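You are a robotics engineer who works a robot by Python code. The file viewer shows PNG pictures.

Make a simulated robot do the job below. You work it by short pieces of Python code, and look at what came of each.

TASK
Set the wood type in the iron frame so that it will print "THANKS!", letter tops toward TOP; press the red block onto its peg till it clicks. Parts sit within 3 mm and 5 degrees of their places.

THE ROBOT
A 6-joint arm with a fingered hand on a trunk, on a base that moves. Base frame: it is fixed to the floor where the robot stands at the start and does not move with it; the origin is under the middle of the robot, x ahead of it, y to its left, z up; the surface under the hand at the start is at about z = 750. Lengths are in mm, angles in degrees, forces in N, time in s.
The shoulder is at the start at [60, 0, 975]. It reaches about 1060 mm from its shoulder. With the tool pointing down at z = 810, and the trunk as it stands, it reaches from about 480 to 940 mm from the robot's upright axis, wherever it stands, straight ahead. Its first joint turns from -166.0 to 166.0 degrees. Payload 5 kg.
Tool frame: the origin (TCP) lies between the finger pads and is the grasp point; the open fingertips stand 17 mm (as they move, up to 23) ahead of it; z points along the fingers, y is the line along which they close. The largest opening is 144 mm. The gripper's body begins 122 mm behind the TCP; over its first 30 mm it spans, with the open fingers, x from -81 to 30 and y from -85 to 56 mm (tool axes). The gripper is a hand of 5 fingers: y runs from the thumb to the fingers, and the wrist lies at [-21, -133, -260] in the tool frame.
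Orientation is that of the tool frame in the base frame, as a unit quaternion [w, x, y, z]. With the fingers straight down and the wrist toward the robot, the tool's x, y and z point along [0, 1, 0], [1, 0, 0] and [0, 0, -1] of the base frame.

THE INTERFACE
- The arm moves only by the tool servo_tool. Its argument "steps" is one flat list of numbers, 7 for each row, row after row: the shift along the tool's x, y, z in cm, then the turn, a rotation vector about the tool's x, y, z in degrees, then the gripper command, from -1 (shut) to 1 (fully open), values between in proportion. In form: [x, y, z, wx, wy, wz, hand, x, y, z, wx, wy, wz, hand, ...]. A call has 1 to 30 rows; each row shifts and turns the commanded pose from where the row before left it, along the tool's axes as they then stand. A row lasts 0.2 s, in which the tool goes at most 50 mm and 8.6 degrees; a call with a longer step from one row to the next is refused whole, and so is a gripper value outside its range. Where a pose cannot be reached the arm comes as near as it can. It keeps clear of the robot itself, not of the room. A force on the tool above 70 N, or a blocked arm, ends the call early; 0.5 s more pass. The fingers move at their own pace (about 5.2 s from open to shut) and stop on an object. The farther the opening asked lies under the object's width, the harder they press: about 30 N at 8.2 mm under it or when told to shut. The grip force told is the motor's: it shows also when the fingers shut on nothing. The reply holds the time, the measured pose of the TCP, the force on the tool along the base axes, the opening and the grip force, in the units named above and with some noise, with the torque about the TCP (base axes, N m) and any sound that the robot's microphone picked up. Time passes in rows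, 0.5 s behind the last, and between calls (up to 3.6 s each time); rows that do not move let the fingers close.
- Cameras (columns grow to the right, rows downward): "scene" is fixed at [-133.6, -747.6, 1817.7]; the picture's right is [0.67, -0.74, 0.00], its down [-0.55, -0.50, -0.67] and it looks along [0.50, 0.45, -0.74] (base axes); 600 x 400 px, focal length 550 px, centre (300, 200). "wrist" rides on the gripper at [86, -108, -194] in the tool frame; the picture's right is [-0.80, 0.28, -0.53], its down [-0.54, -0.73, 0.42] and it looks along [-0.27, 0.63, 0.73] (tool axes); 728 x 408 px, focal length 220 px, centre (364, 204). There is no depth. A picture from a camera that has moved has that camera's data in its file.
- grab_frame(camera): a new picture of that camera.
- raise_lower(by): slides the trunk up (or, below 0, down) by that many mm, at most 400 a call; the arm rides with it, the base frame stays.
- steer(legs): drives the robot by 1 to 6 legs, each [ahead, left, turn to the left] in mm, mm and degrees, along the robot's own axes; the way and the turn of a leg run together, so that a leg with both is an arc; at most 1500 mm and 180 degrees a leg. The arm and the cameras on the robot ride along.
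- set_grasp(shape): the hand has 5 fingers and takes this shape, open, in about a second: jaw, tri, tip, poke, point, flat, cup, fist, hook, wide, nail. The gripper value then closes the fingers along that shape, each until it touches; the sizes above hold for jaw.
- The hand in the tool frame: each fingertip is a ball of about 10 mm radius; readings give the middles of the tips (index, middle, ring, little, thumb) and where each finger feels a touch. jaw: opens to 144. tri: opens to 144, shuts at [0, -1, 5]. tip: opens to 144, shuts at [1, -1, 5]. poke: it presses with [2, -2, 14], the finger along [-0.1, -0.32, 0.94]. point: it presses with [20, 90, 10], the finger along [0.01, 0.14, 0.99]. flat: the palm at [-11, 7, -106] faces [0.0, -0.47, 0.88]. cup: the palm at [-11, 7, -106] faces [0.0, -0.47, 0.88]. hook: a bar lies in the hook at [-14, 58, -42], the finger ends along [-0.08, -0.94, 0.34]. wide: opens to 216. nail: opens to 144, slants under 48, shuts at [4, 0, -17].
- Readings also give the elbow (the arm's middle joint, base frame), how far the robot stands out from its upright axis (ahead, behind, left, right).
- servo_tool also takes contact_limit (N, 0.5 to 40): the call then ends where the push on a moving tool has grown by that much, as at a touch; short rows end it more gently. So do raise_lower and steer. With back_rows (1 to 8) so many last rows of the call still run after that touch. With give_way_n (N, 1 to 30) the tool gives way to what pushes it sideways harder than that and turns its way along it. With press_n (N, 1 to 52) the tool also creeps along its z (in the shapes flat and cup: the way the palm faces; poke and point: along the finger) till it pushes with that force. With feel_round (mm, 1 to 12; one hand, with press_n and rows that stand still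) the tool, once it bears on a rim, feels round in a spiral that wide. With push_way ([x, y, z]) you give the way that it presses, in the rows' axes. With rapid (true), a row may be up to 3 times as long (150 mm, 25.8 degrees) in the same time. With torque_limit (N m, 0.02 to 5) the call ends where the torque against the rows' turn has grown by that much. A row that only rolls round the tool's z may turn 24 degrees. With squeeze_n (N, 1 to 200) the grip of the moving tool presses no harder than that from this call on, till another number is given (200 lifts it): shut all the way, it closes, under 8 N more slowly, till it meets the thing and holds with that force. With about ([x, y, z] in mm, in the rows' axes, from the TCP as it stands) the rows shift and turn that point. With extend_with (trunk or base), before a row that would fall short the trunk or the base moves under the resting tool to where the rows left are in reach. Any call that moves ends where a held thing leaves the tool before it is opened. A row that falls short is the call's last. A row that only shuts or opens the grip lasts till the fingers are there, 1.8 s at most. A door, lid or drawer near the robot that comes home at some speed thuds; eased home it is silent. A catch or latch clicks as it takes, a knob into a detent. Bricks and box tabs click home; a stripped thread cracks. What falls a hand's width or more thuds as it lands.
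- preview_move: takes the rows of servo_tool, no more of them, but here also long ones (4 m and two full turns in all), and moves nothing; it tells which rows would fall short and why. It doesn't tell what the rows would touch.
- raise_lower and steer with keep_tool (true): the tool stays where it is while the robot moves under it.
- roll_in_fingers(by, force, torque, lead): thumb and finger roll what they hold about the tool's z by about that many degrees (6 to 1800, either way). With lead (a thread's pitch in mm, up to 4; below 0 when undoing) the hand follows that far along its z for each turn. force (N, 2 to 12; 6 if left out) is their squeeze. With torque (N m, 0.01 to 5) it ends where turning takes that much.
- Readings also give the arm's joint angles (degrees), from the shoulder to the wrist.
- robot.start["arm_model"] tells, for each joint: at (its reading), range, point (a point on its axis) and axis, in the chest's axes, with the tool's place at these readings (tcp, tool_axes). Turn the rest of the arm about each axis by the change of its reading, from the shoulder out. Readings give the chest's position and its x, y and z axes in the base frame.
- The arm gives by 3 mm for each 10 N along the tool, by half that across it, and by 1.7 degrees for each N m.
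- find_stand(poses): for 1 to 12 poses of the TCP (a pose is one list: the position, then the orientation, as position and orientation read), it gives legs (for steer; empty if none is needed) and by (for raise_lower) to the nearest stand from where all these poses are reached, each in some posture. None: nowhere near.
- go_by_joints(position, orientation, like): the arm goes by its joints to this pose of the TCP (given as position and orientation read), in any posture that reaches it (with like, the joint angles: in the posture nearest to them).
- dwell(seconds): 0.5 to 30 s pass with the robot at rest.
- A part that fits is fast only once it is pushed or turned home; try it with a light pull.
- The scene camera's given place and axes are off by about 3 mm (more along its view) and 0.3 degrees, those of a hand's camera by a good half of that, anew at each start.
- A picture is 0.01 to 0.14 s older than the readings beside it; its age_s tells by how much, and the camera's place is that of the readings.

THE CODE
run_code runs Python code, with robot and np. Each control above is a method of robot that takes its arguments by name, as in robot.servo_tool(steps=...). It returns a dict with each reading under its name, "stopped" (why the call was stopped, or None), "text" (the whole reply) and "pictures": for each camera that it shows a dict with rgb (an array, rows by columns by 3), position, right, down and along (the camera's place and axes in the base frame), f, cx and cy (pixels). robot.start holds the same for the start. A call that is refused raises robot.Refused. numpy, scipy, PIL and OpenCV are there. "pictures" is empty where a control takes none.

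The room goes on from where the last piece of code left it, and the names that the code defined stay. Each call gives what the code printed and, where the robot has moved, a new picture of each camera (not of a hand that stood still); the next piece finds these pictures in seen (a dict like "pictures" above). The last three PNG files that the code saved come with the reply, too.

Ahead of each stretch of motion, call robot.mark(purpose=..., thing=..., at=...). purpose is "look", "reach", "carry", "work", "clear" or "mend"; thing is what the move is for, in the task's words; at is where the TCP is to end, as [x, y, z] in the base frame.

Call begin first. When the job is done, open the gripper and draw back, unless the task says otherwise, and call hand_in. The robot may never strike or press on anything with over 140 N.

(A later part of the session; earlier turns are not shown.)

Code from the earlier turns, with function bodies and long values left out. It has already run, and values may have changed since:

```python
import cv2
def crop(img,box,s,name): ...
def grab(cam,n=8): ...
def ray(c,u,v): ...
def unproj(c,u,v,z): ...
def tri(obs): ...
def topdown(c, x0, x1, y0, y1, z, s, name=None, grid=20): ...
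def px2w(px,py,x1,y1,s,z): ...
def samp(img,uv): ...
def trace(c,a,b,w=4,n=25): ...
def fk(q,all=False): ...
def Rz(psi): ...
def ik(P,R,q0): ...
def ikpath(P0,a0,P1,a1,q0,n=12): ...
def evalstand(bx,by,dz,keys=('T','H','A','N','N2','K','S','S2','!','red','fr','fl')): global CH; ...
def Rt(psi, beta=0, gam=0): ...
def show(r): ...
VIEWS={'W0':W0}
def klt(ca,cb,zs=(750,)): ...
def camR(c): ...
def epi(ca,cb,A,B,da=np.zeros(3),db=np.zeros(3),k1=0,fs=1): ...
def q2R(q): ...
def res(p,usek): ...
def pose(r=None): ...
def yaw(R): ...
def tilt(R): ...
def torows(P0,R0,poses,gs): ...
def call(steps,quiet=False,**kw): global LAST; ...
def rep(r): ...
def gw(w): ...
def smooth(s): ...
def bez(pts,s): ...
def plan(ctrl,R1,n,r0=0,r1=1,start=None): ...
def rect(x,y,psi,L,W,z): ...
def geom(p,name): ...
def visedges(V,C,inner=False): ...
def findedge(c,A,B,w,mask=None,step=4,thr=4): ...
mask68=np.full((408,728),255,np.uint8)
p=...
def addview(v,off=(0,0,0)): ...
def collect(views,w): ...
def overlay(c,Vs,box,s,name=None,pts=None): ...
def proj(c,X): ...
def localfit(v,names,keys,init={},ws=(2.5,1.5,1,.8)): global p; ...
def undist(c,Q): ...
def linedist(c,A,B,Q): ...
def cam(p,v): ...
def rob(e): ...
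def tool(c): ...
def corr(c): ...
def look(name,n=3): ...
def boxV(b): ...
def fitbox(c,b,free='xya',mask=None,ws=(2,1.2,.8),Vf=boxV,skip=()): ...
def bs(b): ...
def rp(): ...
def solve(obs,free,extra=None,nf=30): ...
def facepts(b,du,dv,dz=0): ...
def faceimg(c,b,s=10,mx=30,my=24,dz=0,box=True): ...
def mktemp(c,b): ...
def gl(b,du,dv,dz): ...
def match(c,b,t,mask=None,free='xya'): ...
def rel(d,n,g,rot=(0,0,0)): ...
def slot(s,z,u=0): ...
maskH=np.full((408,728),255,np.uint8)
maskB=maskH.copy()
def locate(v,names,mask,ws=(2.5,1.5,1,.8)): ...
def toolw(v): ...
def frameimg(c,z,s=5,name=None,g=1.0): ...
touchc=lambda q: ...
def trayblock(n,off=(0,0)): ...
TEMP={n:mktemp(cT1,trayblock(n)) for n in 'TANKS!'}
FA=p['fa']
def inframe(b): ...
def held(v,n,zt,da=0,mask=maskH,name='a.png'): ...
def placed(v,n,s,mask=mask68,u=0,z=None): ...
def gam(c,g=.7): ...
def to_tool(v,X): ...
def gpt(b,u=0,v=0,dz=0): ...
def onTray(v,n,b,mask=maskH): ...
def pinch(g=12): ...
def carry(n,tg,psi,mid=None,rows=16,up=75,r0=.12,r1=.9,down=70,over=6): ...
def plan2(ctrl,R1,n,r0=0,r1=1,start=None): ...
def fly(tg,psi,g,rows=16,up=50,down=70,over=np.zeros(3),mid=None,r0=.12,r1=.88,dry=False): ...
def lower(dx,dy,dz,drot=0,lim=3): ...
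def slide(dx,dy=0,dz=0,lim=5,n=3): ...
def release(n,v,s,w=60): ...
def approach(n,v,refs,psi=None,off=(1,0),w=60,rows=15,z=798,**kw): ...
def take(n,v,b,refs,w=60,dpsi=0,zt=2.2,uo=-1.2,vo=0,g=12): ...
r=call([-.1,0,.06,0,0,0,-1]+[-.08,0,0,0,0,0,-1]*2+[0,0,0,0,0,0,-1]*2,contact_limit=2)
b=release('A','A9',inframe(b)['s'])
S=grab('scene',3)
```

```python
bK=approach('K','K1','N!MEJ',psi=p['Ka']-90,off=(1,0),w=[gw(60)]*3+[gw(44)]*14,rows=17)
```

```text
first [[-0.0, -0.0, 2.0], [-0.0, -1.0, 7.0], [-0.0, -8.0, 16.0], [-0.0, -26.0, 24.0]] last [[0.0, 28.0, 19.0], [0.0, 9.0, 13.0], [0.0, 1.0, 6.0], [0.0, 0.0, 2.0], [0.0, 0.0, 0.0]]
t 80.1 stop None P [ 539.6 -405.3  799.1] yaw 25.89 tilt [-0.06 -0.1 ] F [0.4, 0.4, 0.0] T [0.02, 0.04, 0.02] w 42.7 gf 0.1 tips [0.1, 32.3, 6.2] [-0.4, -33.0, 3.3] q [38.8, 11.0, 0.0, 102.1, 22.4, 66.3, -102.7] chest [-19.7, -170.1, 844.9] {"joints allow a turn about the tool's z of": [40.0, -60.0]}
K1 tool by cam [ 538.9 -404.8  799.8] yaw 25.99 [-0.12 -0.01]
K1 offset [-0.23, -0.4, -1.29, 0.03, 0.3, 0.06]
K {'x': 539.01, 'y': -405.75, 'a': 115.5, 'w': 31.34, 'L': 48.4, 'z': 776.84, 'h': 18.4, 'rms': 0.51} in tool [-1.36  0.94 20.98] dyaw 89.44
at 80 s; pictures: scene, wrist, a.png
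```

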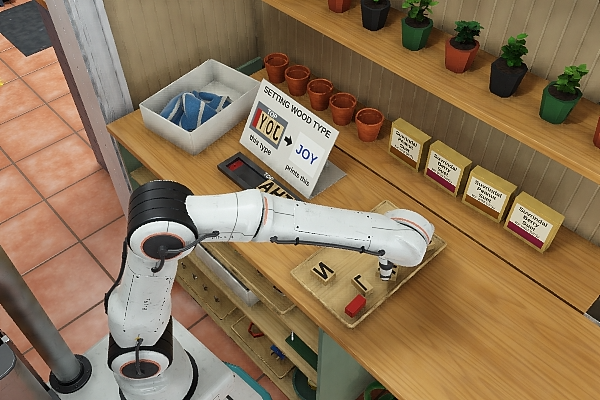

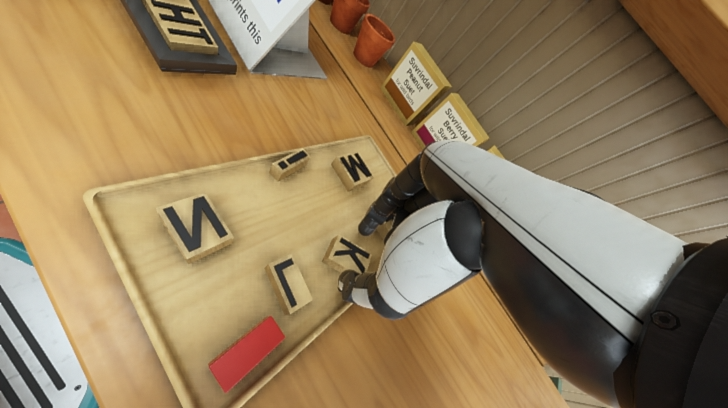

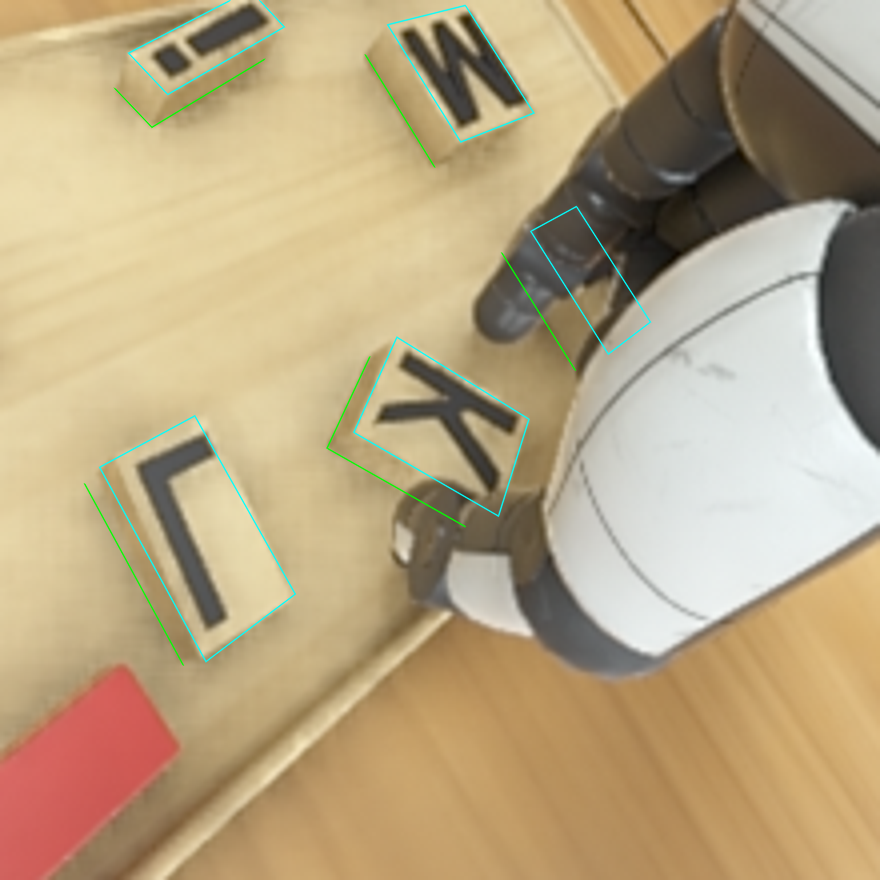

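```python
locate('K1',list('N!MK')+['fo'],maskH,(2.5,1.5,1,.8));c=cam(p,'K1')
bJ=fitbox(c,{**trayblock('J'),'a':79.5,'x':469.3},'xya',maskH,ws=(2,1.5,1,.8));print(bs(bJ));p.update(Jx=bJ['x'],Jy=bJ['y'],Ja=bJ['a'])
bR=fitbox(c,{**trayblock('R'),'z':p['rz'],'L':47},'xyawL',maskH);print(bs(bR))
bK=onTray('K1','K',bK)
dK,aK=take('K','K1',{**bK,'a':115.8},'N!MJR',w=44,dpsi=-90,zt=1.0,uo=-1)
print(dK,aK)
```

```text
K1 offset [-2.23, -0.02, -1.76, 0.03, -0.18, -0.29]
{'x': 469.84, 'y': -386.23, 'a': 78.87, 'w': 23.91, 'L': 48.4, 'z': 776.84, 'h': 18.4}
{'x': 418.92, 'y': -407.89, 'a': -0.8, 'w': 21.88, 'L': 47.0, 'z': 777.61, 'h': 18.4}
K {'x': 539.02, 'y': -406.26, 'a': 115.03, 'w': 31.34, 'L': 48.4, 'z': 776.84, 'h': 18.4, 'rms': 0.44} in tool [-1.6   1.25 21.64] dyaw 89.33
t 81.6 stop None P [ 541.1 -405.   777.6] yaw 25.89 tilt [0. 0.] F [0.4, -0.8, -0.3] T [0.03, 0.0, 0.03] w 42.7 gf 0.1 tips [0.1, 32.3, 6.2] [-0.4, -33.0, 3.3] q [38.7, 12.4, 0.0, 103.4, 24.4, 63.9, -104.0] chest [-19.7, -170.1, 844.8] {"joints allow a turn about the tool's z of": [40.0, -60.0]}
K1b tool by cam [ 540.4 -405.7  778.1] yaw 25.97 [-0.12 -0.03]
K1b offset [-0.22, 0.2, 0.09, 0.01, 0.33, 0.1]
K {'x': 539.27, 'y': -406.15, 'a': 114.61, 'w': 31.34, 'L': 48.4, 'z': 776.84, 'h': 18.4, 'rms': 0.37} in tool [-0.9  -0.25  0.59] dyaw 88.55
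t 83.3 stop None P [ 541.1 -405.1  777.9] yaw 25.89 tilt [-0.06 -0.1 ] F [-1.1, -0.6, 0.5] T [-0.01, -0.01, 0.0] w 27.6 gf 12.0 tips [1.0, 23.2, 4.8] [0.3, -25.4, 4.1] q [38.7, 12.4, 0.0, 103.4, 24.4, 63.8, -104.0] chest [-19.7, -170.1, 844.8] {'mean force': [0.2, -0.32, 0.17], 'touch': [[0.8, 15.2, 4.9], None, None, None, [-0.3, -16.4, 4.1]], "joints allow a turn about the tool's z of": [40.0, -60.0]}
K1c tool by cam [ 540.5 -405.9  778.4] yaw 25.97 [-0.08 -0.09]
K1c offset [-0.05, 0.24, -0.2, -0.05, 0.36, 0.12]
K {'x': 539.38, 'y': -405.65, 'a': 116.28, 'w': 31.34, 'L': 48.4, 'z': 776.84, 'h': 18.4, 'rms': 0.44} in tool [-0.15  0.1   0.49] dyaw 90.19
[-0.149369    0.09897682  0.49443671] 90.18558184214749
at 83 s; pictures: scene, wrist
```

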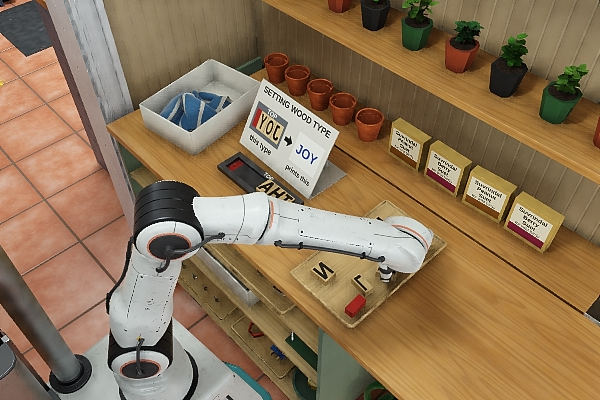

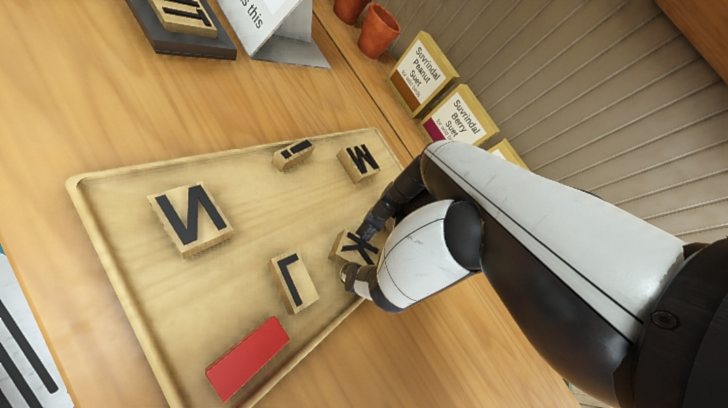

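```python
robot.mark(purpose='carry',thing='wood type K',at=[float(x) for x in slot(39.3,779,.5)])
r=fly(slot(39.3,792,.5),FA-90,-1,rows=24,r0=.1,r1=.9)
maskK=maskH.copy();cv2.fillPoly(maskK,[np.array([(340,224),(325,260),(345,277),(378,275),(385,240)],np.int32)],0)
c=look('K4',4);oK=locate('K4',['fo','fi'],maskK);b=held('K4','K',1.0,da=90)
frameimg(cam(p,'K4'),p['fz'],g=.7,name='b.png');
```

```text
first [[0.0, 0.0, 1.0], [0.0, 0.0, 5.0], [0.0, 2.0, 11.0], [0.0, 7.0, 20.0]] last [[-0.0, -8.0, 17.0], [-0.0, -2.0, 10.0], [-0.0, -0.0, 5.0], [-0.0, -0.0, 1.0], [0.0, 0.0, 0.0]]
t 89.2 stop None P [550.6  54.1 791.3] yaw -94.36 tilt [-0.45  0.13] F [0.3, 0.7, -1.3] T [0.04, -0.02, 0.02] w 27.6 gf 12.4 tips [-0.5, 22.3, 5.2] [-0.2, -24.8, 4.5] q [-35.4, 30.0, 0.0, 76.5, -69.6, 121.9, 89.7] chest [-20.2, -167.6, 845.3] {'touch': [[0.7, 15.2, 5.0], None, None, None, [0.5, -16.0, 3.9]], "joints allow a turn about the tool's z of": [50.0, -110.0]}
K4 tool by cam [551.4  54.5 790.6] yaw -94.38 [-0.36 -0.02]
K4 offset [-2.0, -0.71, -0.55, -0.02, 0.04, -0.24]
glyph {'u': np.float64(-2.11), 's': np.float64(38.47), 'da': np.float64(-2.53), 'bot': np.float64(1.83)} rms 0.67 in tool [-0.61 -0.67  1.  ] tool [548.79  54.14 790.19]
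edges {'u': np.float64(-1.57), 's': np.float64(37.88), 'da': np.float64(-0.77), 'bot': np.float64(1.83)}
at 89 s; pictures: scene, wrist, a.png, b.png
```

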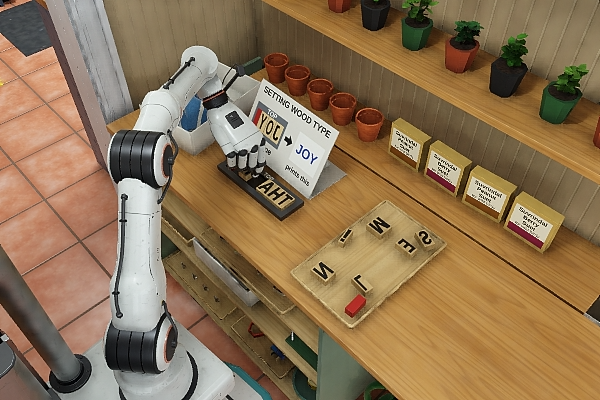

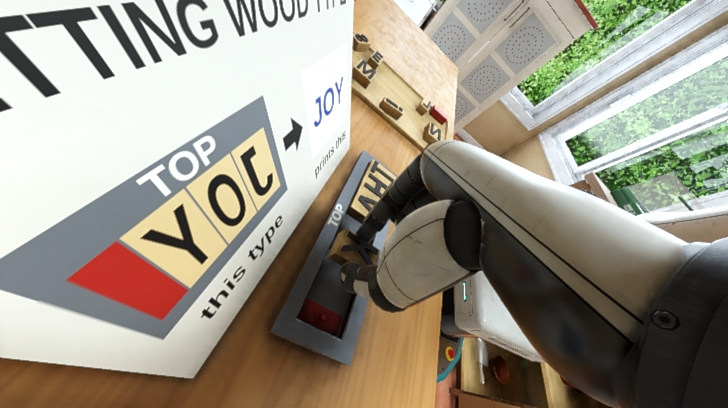

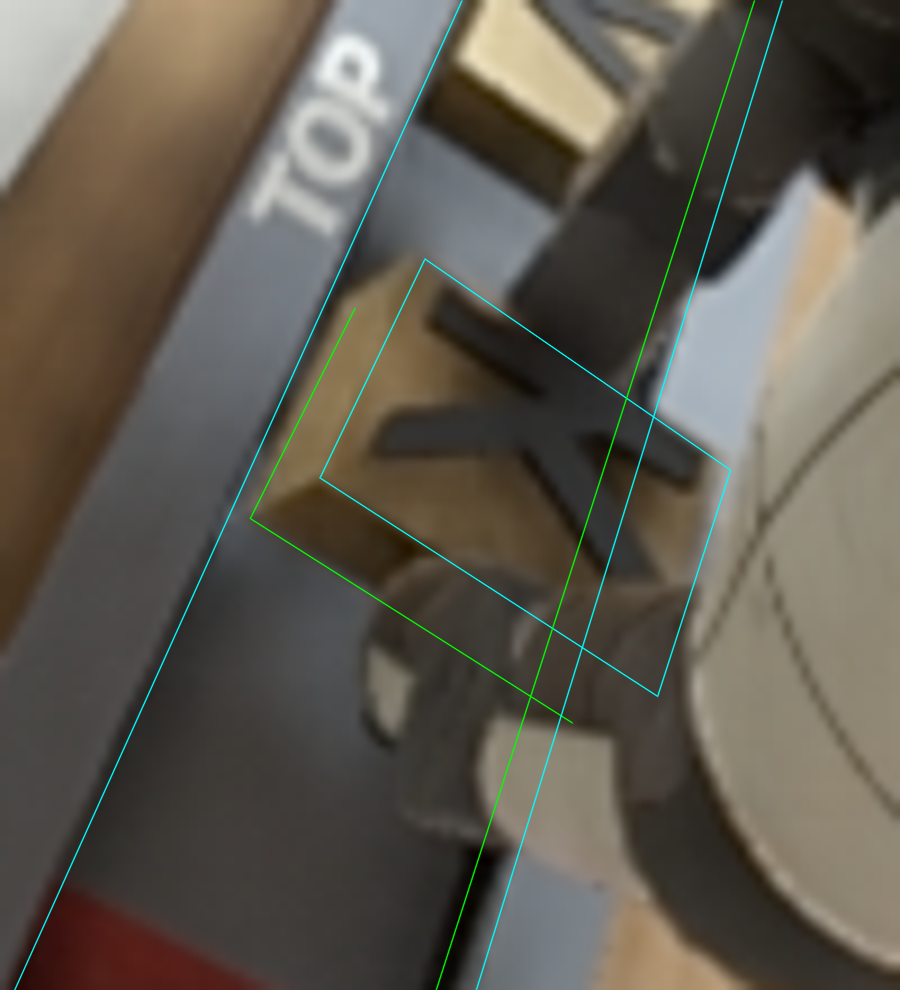

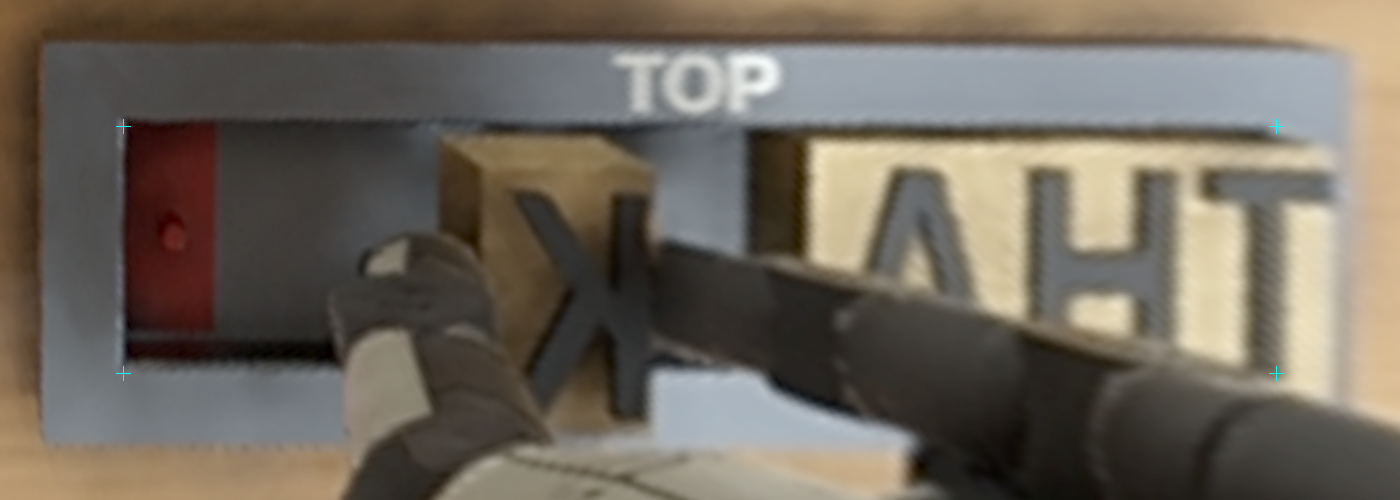

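```python
st=[.16,-.15,0,0,0,.6,-1]+[0,0,.1,0,0,0,-1]+[0,0,.2,0,0,0,-1]*6
r=call(st,contact_limit=3)
c=look('K5',4);oK=locate('K5',['fo','fi'],maskK);b=held('K5','K',1.0,da=90)
frameimg(cam(p,'K5'),p['fz'],g=.7,name='b.png');
```

```text
t 91.1 stop None P [552.8  54.9 780.6] yaw -95.16 tilt [-0.47 -0.21] F [0.4, -0.1, -0.2] T [0.02, 0.04, 0.01] w 28.6 gf 12.1 tips [-0.5, 22.3, 5.2] [0.2, -25.0, 3.1] q [-35.4, 31.1, 0.0, 76.6, -68.7, 120.9, 91.5] chest [-20.1, -167.6, 845.3] {'touch': [[0.1, 15.6, 4.7], None, None, None, [0.0, -15.3, 3.7]], "joints allow a turn about the tool's z of": [110.0, -110.0]}
K5 tool by cam [551.8  55.  779.2] yaw -95.18 [-0.39 -0.11]
K5 offset [-2.47, 0.41, 0.32, -0.07, 0.06, -0.01]
glyph {'u': np.float64(-2.06), 's': np.float64(39.18), 'da': np.float64(-1.17), 'bot': np.float64(-8.57)} rms 0.61 in tool [-0.76 -0.26  1.  ] tool [549.08  55.23 779.79]
edges {'u': np.float64(-1.46), 's': np.float64(39.19), 'da': np.float64(-1.44), 'bot': np.float64(-8.57)}
at 91 s; pictures: scene, wrist, a.png, b.png
```

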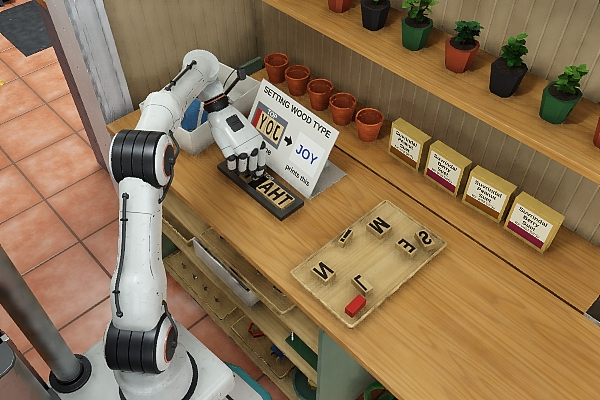

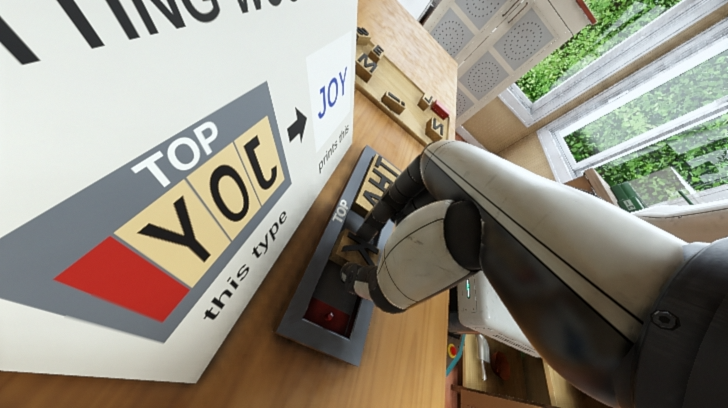

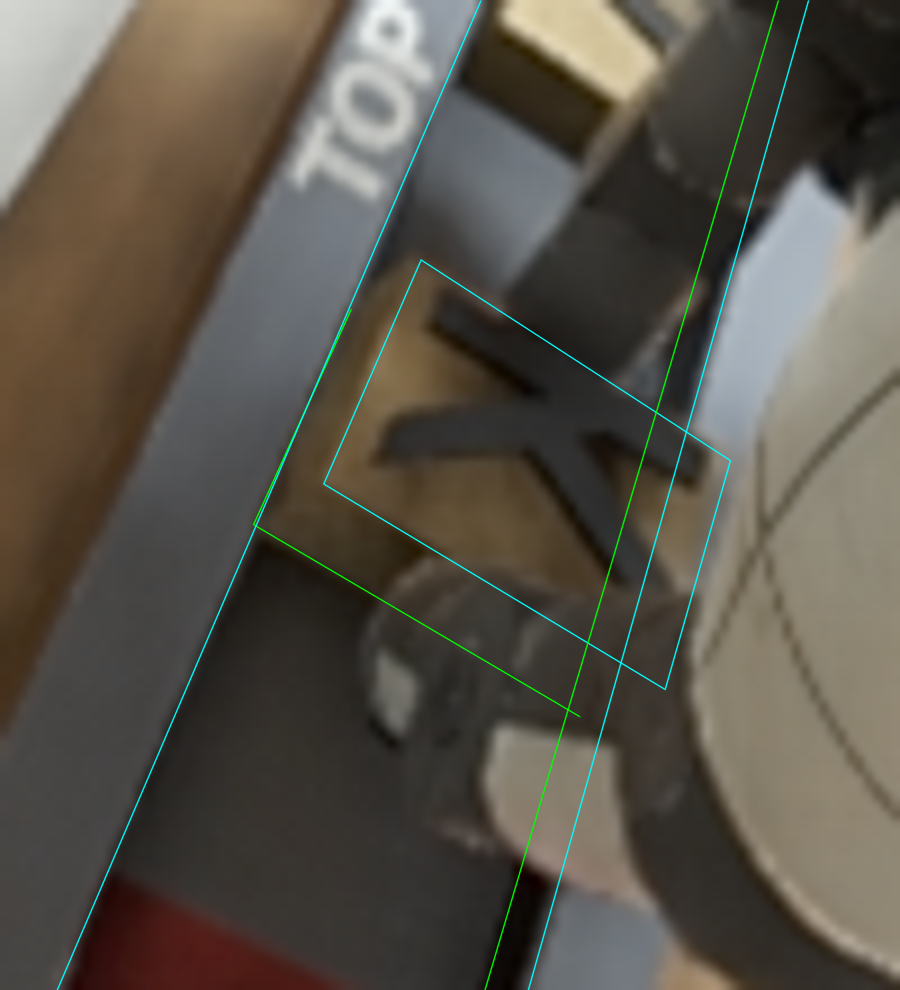

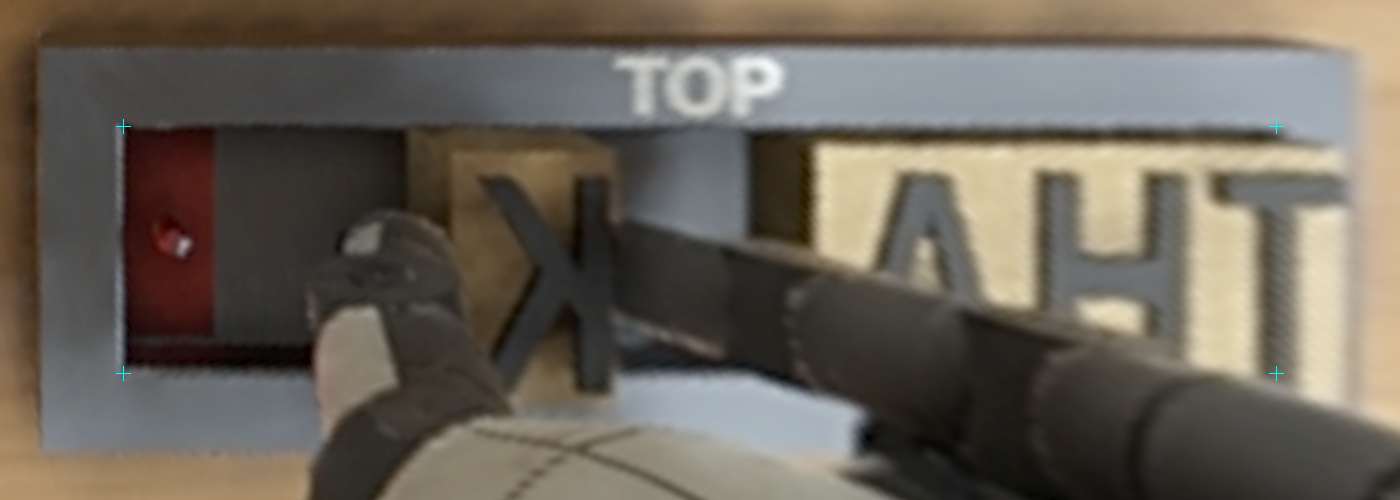

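```python
robot.mark(purpose='clear',thing='wood type K',at=[float(x) for x in pose()[0]])
r=call([0,0,0,0,0,0,gw(42)]);c=look('K6',3);locate('K6',['fo','fi'],maskK);frameimg(cam(p,'K6'),p['bz']+18.5,g=.7,name='b.png')
P0,R0=pose();st=fly([p['Nx']+2.5,p['Ny'],798],p['Na']-180,[gw(42)]*4+[gw(60)]*13,rows=17,up=40,down=45,dry=True)
```

```text
t 92.6 stop None P [552.8  54.9 780.8] yaw -95.16 tilt [-0.46 -0.09] F [0.0, -0.3, -0.1] T [0.0, -0.01, 0.0] w 43.2 gf 0.0 tips [0.4, 31.3, 5.6] [-0.2, -32.2, 3.7] q [-35.4, 31.1, 0.0, 76.6, -68.7, 120.9, 91.5] chest [-20.2, -167.6, 845.3] {'mean force': [0.29, 0.21, -0.13], "joints allow a turn about the tool's z of": [110.0, -110.0]}
K6 tool by cam [551.8  55.1 779.6] yaw -95.19 [-0.38 -0.07]
K6 offset [-2.3, 0.05, -0.43, -0.05, 0.03, -0.01]
first [[-0.0, -0.0, 2.0], [-0.0, -1.0, 8.0], [-2.0, -7.0, 17.0], [-7.0, -22.0, 26.0]] last [[8.0, 25.0, 19.0], [3.0, 8.0, 13.0], [0.0, 1.0, 6.0], [0.0, 0.0, 2.0], [0.0, 0.0, 0.0]]
at 93 s; pictures: scene, wrist, b.png
```

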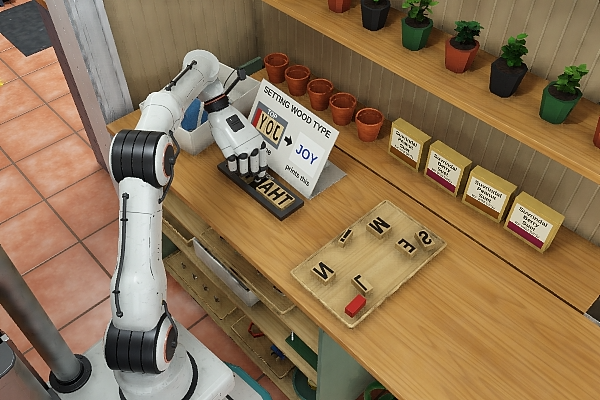

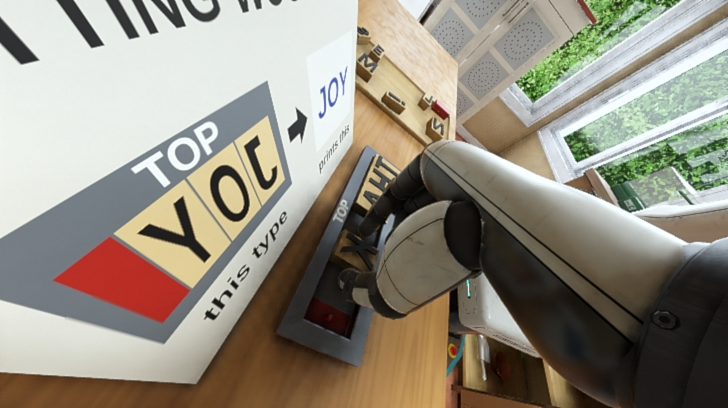

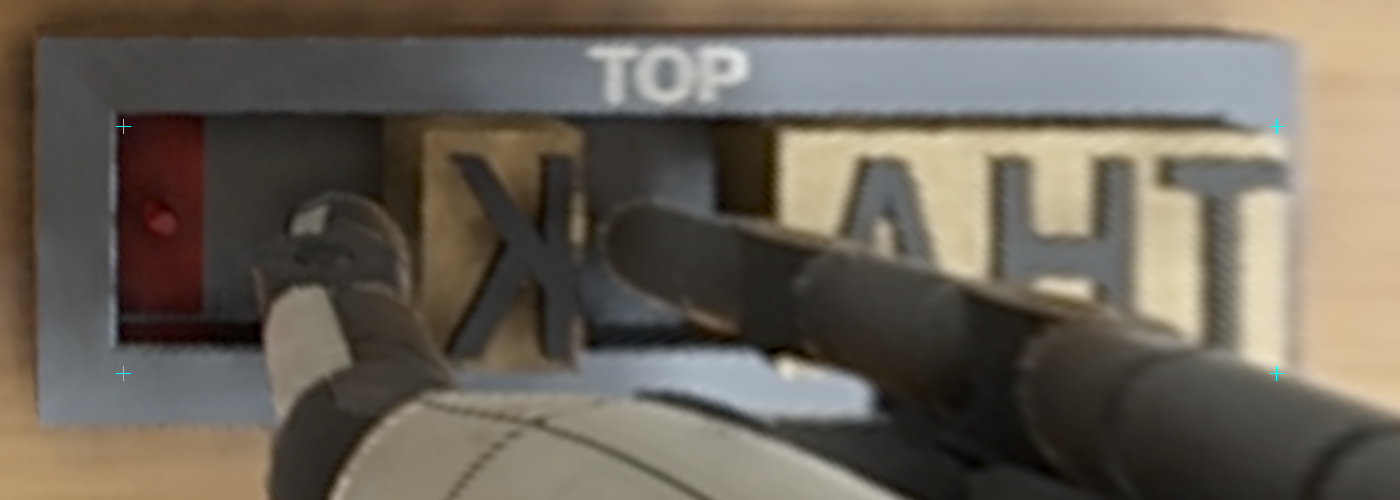

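```python
robot.mark(purpose='reach',thing='wood type N',at=[float(p['Nx']),float(p['Ny']),779.])
r=fly([p['Nx']+2.5,p['Ny'],798],p['Na']-180,[gw(42)]*4+[gw(60)]*14,rows=18,up=62,down=40)
c=look('N1',3);locate('N1',list('N!MJRES'),mask68,(2.5,1.5,1,.8));bN=onTray('N1','N',trayblock('N'),mask68)
print(bs(fitbox(cam(p,'N1'),bN,'xyaw',mask68,ws=(1,.8))))
overlay(gam(cam(p,'N1')),[(boxV(bN),False)]+[(geom(p,k),False) for k in '!MJRES'],(100,100,460,408),3,'a.png');
```

```text
first [[-0.0, -0.0, 2.0], [-0.0, -0.0, 10.0], [-1.0, -4.0, 21.0], [-5.0, -14.0, 33.0]] last [[7.0, 21.0, 18.0], [2.0, 7.0, 11.0], [0.0, 1.0, 5.0], [0.0, 0.0, 1.0], [0.0, 0.0, 0.0]]
t 97.2 stop None P [ 436.  -298.1  795.5] yaw -92.75 tilt [0.24 0.34] F [0.3, 0.6, -0.3] T [0.01, -0.01, -0.02] w 59.7 gf 0.0 tips [-0.6, 39.4, 6.0] [0.0, -41.0, 3.9] q [-0.5, -7.4, 0.0, 123.5, -63.4, 84.1, 84.7] chest [-20.4, -169.0, 846.1] {"joints allow a turn about the tool's z of": [150.0, -60.0]}
N1 tool by cam [ 434.9 -297.9  795.1] yaw -92.73 [0.36 0.33]
N1 offset [-1.81, 1.0, -0.39, 0.0, 0.01, -0.0]
N {'x': 435.74, 'y': -298.4, 'a': 86.21, 'w': 35.86, 'L': 48.4, 'z': 776.84, 'h': 18.4, 'rms': 0.47} in tool [ 2.7   1.53 17.92] dyaw 178.94
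{'x': 436.07, 'y': -298.45, 'a': 87.19, 'w': 34.69, 'L': 48.4, 'z': 776.84, 'h': 18.4, 'rms': 0.47}
at 97 s; pictures: scene, wrist, a.png
```

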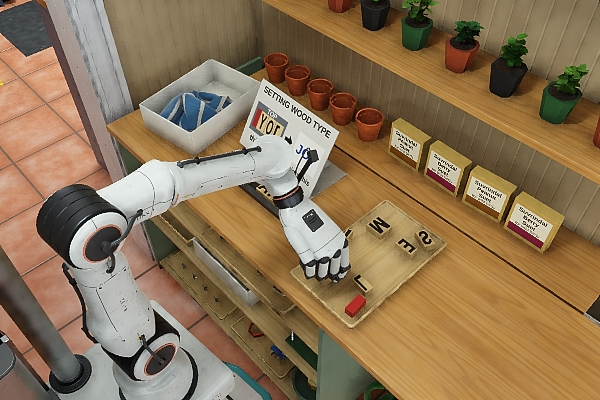

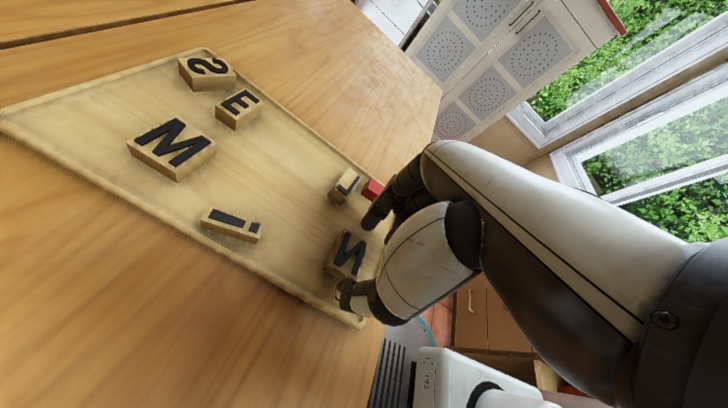

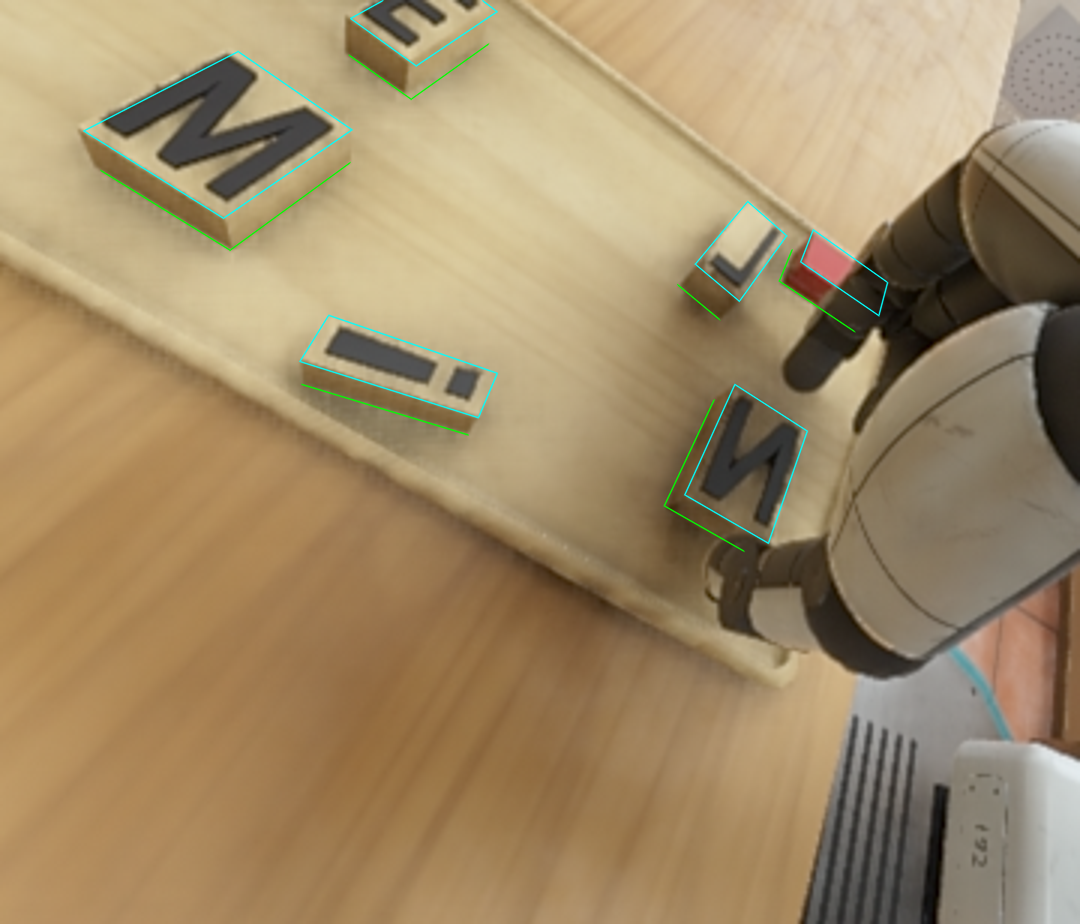

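```python
bN={**bN,'x':435.9,'y':-298.45,'a':87.3-180,'w':35.3};p.update(Nx=bN['x'],Ny=bN['y'],Na=bN['a'],Nw=35.3);TEMP['N']=mktemp(cam(p,'N1'),bN)
dN,aN=take('N','N1',bN,'!MJRES',zt=2.2,uo=-.5);print(dN,aN)
robot.mark(purpose='carry',thing='wood type N',at=[float(x) for x in slot(2-dN[0],785,1.2-dN[1])])
r=fly(slot(3.7-dN[0],803,1.2-dN[1]),FA-aN*.5,-1,rows=18,down=55)
c=look('N4',3)
def occl(v,items,base):
    m=base.copy();c=corr(VIEWS[v])
    for s0,s1 in items:
        X=slot((s0+s1)/2,0);V=boxV(dict(x=X[0],y=X[1],a=FA,L=54,w=abs(s1-s0)+6,z=779,h=11));cv2.fillConvexPoly(m,cv2.convexHull(proj(c,V).astype(np.int32)),0)
    return m
locate('N4',['fo','fi'],occl('N4',[(23,55),(-115,-16)],maskB));b=held('N4','N',dN[2]);bk=placed('N4','K',39.4,maskB,u=.5)
frameimg(cam(p,'N4'),p['bz']+18.5,g=.7,name='b.png');
```

```text
t 98.6 stop None P [ 441.5 -298.9  778. ] yaw -92.75 tilt [0.24 0.34] F [0.7, -1.0, 0.3] T [0.0, 0.02, 0.01] w 59.7 gf 0.0 tips [-0.6, 39.4, 6.0] [0.0, -41.0, 3.9] q [-0.4, -5.6, 0.0, 124.1, -63.1, 81.7, 87.1] chest [-20.3, -169.0, 846.1] {"joints allow a turn about the tool's z of": [150.0, -60.0]}
N1b tool by cam [ 439.5 -298.4  778.9] yaw -92.65 [0.38 0.33]
N1b offset [-1.88, 0.57, -0.47, 0.03, -0.17, -0.14]
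N {'x': 436.57, 'y': -297.51, 'a': -93.43, 'w': 35.3, 'L': 48.4, 'z': 776.84, 'h': 18.4, 'rms': 0.41} in tool [-1.36  0.1   1.26] dyaw -0.65
t 100.3 stop None P [ 441.2 -299.4  777.7] yaw -92.75 tilt [0.24 0.34] F [-0.1, -0.1, -0.2] T [-0.03, 0.04, -0.01] w 41.3 gf 11.7 tips [0.4, 30.3, 6.0] [-0.4, -34.0, 3.8] q [-0.4, -5.6, 0.0, 124.2, -63.1, 81.6, 87.2] chest [-20.4, -169.0, 846.2] {'mean force': [-0.08, -0.05, 0.11], 'touch': [[-0.5, 22.6, 6.2], None, None, None, [0.0, -25.0, 4.1]], "joints allow a turn about the tool's z of": [150.0, -60.0]}
N1c tool by cam [ 439.1 -298.9  778.7] yaw -92.62 [0.41 0.31]
N1c offset [-1.88, 0.82, -1.12, 0.07, -0.17, -0.09]
N {'x': 436.79, 'y': -296.09, 'a': -93.71, 'w': 35.3, 'L': 48.4, 'z': 776.84, 'h': 18.4, 'rms': 0.56} in tool [-0.98 -1.55  0.32] dyaw -1.01
[-0.98368679 -1.55487219  0.32455245] -1.0061914045189155
first [[0.0, 0.0, 2.0], [0.0, 0.0, 8.0], [1.0, 4.0, 18.0], [5.0, 14.0, 29.0]] last [[-6.0, -17.0, 21.0], [-2.0, -5.0, 14.0], [-0.0, -1.0, 6.0], [-0.0, -0.0, 2.0], [0.0, 0.0, 0.0]]
t 104.4 stop None P [547.   21.6 802. ] yaw -3.73 tilt [ 0.16 -0.17] F [-0.3, 0.5, 0.2] T [-0.03, -0.03, 0.0] w 42.3 gf 12.4 tips [0.4, 30.3, 6.0] [-1.1, -32.8, 3.7] q [-25.8, -2.6, 0.0, 117.7, -41.6, 41.4, 39.6] chest [-20.2, -168.5, 846.1] {'touch': [[0.3, 22.4, 6.0], None, None, None, [0.0, -25.0, 3.9]], "joints allow a turn about the tool's z of": [200.0, -10.0]}
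N4 tool by cam [545.4  23.  801.7] yaw -3.80 [ 0.18 -0.15]
N4 offset [-0.87, -1.35, 0.89, -0.0, 0.01, -0.05]
glyph {'u': np.float64(-3.6), 's': np.float64(3.09), 'da': np.float64(1.51), 'bot': np.float64(14.86)} rms 0.58 in tool [-1.87 -0.46  0.32] tool [544.38  21.55 802.54]
edges {'u': np.float64(-2.75), 's': np.float64(2.74), 'da': np.float64(2.24), 'bot': np.float64(14.86)}
K {'u': 0.33, 's': 39.21, 'da': -0.75, 'bot': -9.69} rms 0.35
at 104 s; pictures: scene, wrist, a.png, b.png
```

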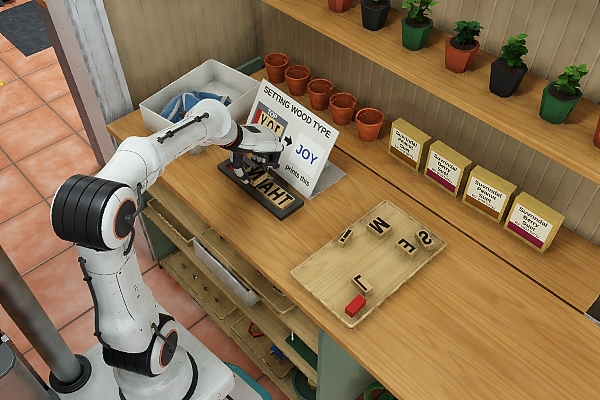

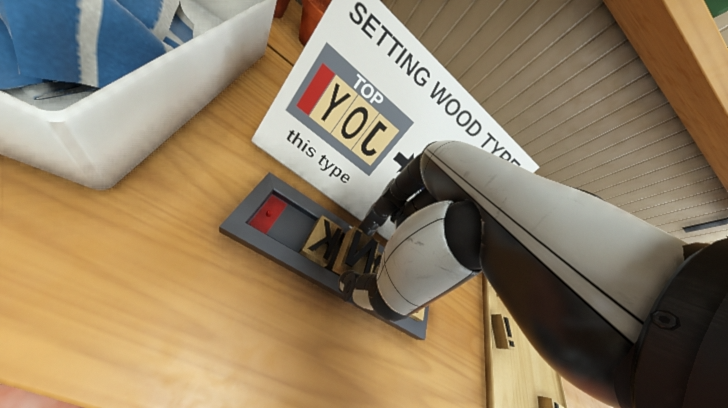

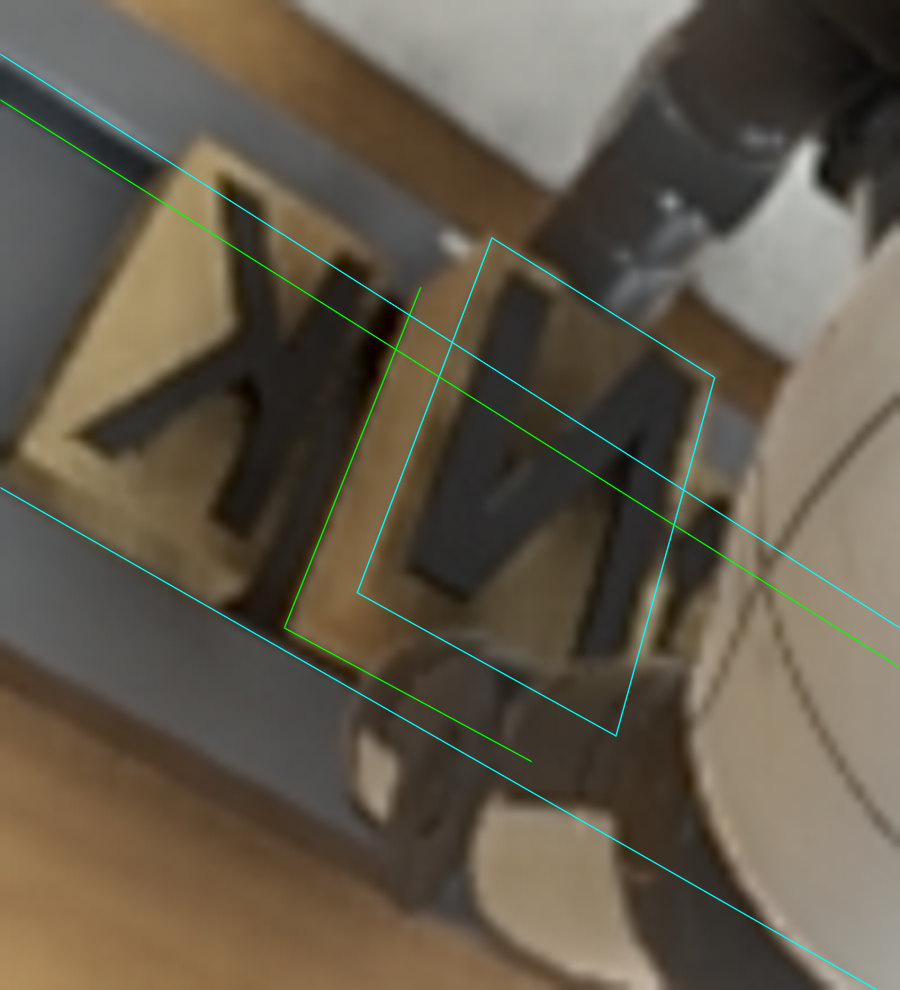

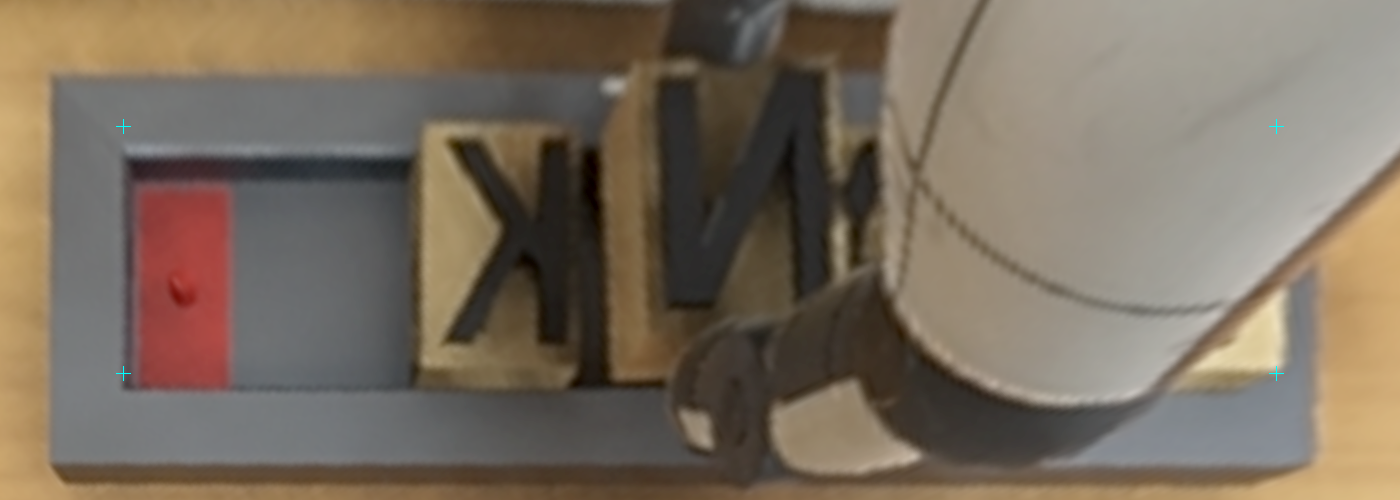

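```python
r=call([.07,.22,.08,0,0,1.0,-1, .04,.15,.2,0,0,.7,-1]+[0,0,.29,0,0,0,-1]*3,contact_limit=3)
c=look('N5',3);mN=occl('N5',[(23,55),(-115,-16)],maskB);locate('N5',['fo','fi'],mN);b=held('N5','N',1.3);bk=placed('N5','K',39.4,maskB,u=.5)
```

```text
t 105.7 stop None P [550.1  23.8 790.4] yaw -5.51 tilt [-0.01 -0.16] F [0.3, 0.6, -0.4] T [0.01, 0.01, 0.02] w 42.3 gf 12.5 tips [0.4, 30.3, 6.0] [-1.1, -32.8, 3.7] q [-26.2, -0.8, 0.0, 117.4, -44.0, 41.1, 43.8] chest [-20.2, -168.5, 846.1] {'touch': [[-0.5, 23.9, 6.1], None, None, None, [-0.9, -25.5, 4.6]], "joints allow a turn about the tool's z of": [200.0, -10.0]}
N5 tool by cam [549.6  23.7 789.6] yaw -5.54 [ 0.06 -0.31]
N5 offset [-0.23, -0.59, 0.97, 0.07, -0.03, -0.09]
glyph {'u': np.float64(1.63), 's': np.float64(4.56), 'da': np.float64(0.01), 'bot': np.float64(1.88)} rms 0.54 in tool [-2.43  0.04  1.31] tool [549.33  23.17 790.55]
edges {'u': np.float64(2.42), 's': np.float64(4.42), 'da': np.float64(-0.23), 'bot': np.float64(1.88)}
K {'u': 0.37, 's': 39.48, 'da': -0.78, 'bot': -9.69} rms 0.32
at 106 s; pictures: scene, wrist, a.png
```

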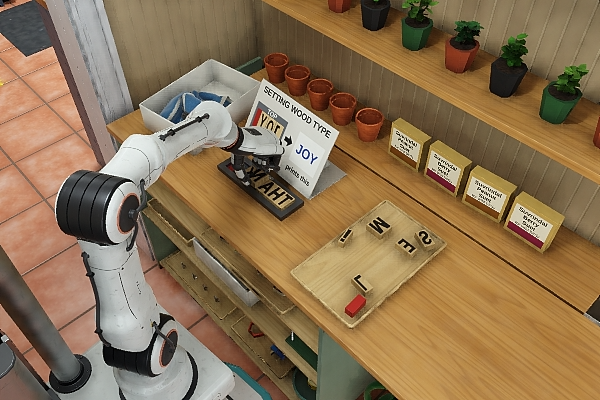

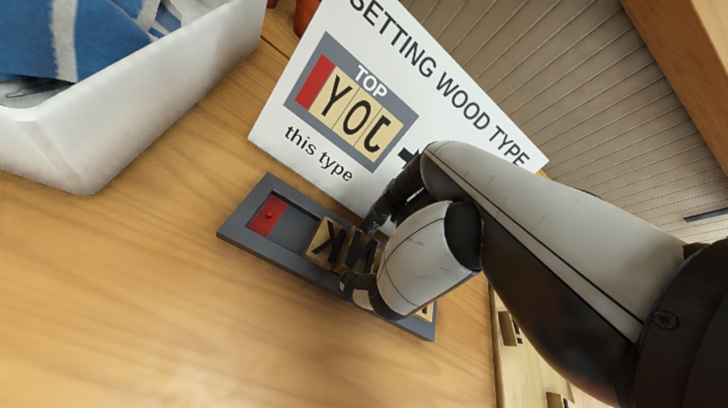

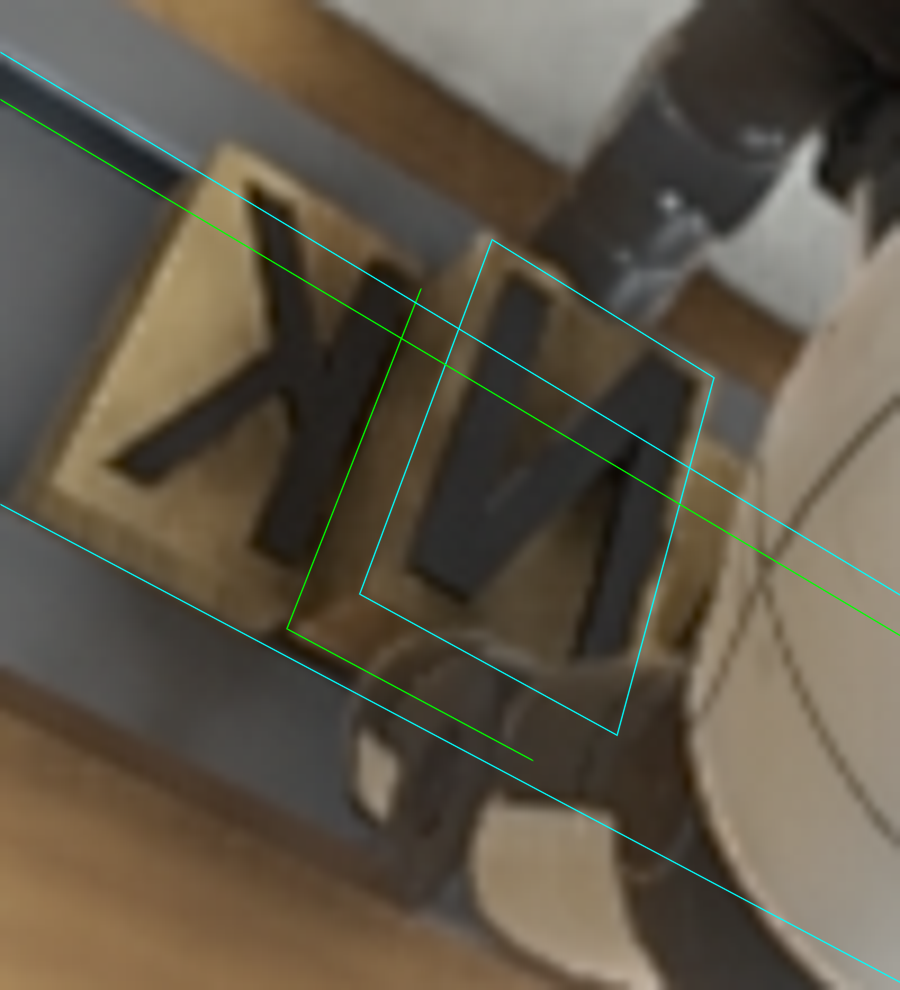

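```python
r=call([-.12,-.08,.05,0,0,0,-1, -.08,0,.15,0,0,0,-1, -.04,0,.15,0,0,0,-1, 0,0,.12,0,0,0,-1, 0,0,.08,0,0,0,-1],contact_limit=6)
c=look('N6',3);locate('N6',['fo','fi'],occl('N6',[(23,55),(-115,-16)],maskB));b=held('N6','N',1.3,name='b.png')
if inframe(b)['bot']<-2.8 and abs(r['force'][2])<2.5: b=release('N','N7',inframe(b)['s'])
S=grab('scene',3);crop(gam(S)['rgb'],(220,150,315,230),11,'c.png')
```

```text
t 107.1 stop None P [550.2  21.3 786.4] yaw -5.51 tilt [ 0.15 -0.17] F [0.7, -0.4, 0.4] T [0.01, 0.0, 0.04] w 43.7 gf 11.8 tips [0.4, 30.3, 6.0] [-0.4, -33.3, 4.3] q [-25.9, -1.0, 0.0, 118.3, -44.2, 40.3, 44.3] chest [-20.2, -168.5, 846.2] {'touch': [[-0.3, 22.8, 6.0], None, None, None, [-0.2, -25.2, 3.9]], "joints allow a turn about the tool's z of": [200.0, -10.0]}
N6 tool by cam [548.6  21.3 786.2] yaw -5.52 [-0.08 -0.22]
N6 offset [-0.66, -1.51, 0.22, 0.05, 0.0, -0.1]
glyph {'u': np.float64(0.33), 's': np.float64(1.31), 'da': np.float64(-0.51), 'bot': np.float64(-2.29)} rms 0.49 in tool [-2.2   0.04  1.31] tool [547.74  19.82 786.38]
edges {'u': np.float64(0.83), 's': np.float64(1.07), 'da': np.float64(-0.22), 'bot': np.float64(-2.29)}
at 107 s; pictures: scene, wrist, b.png, c.png
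```

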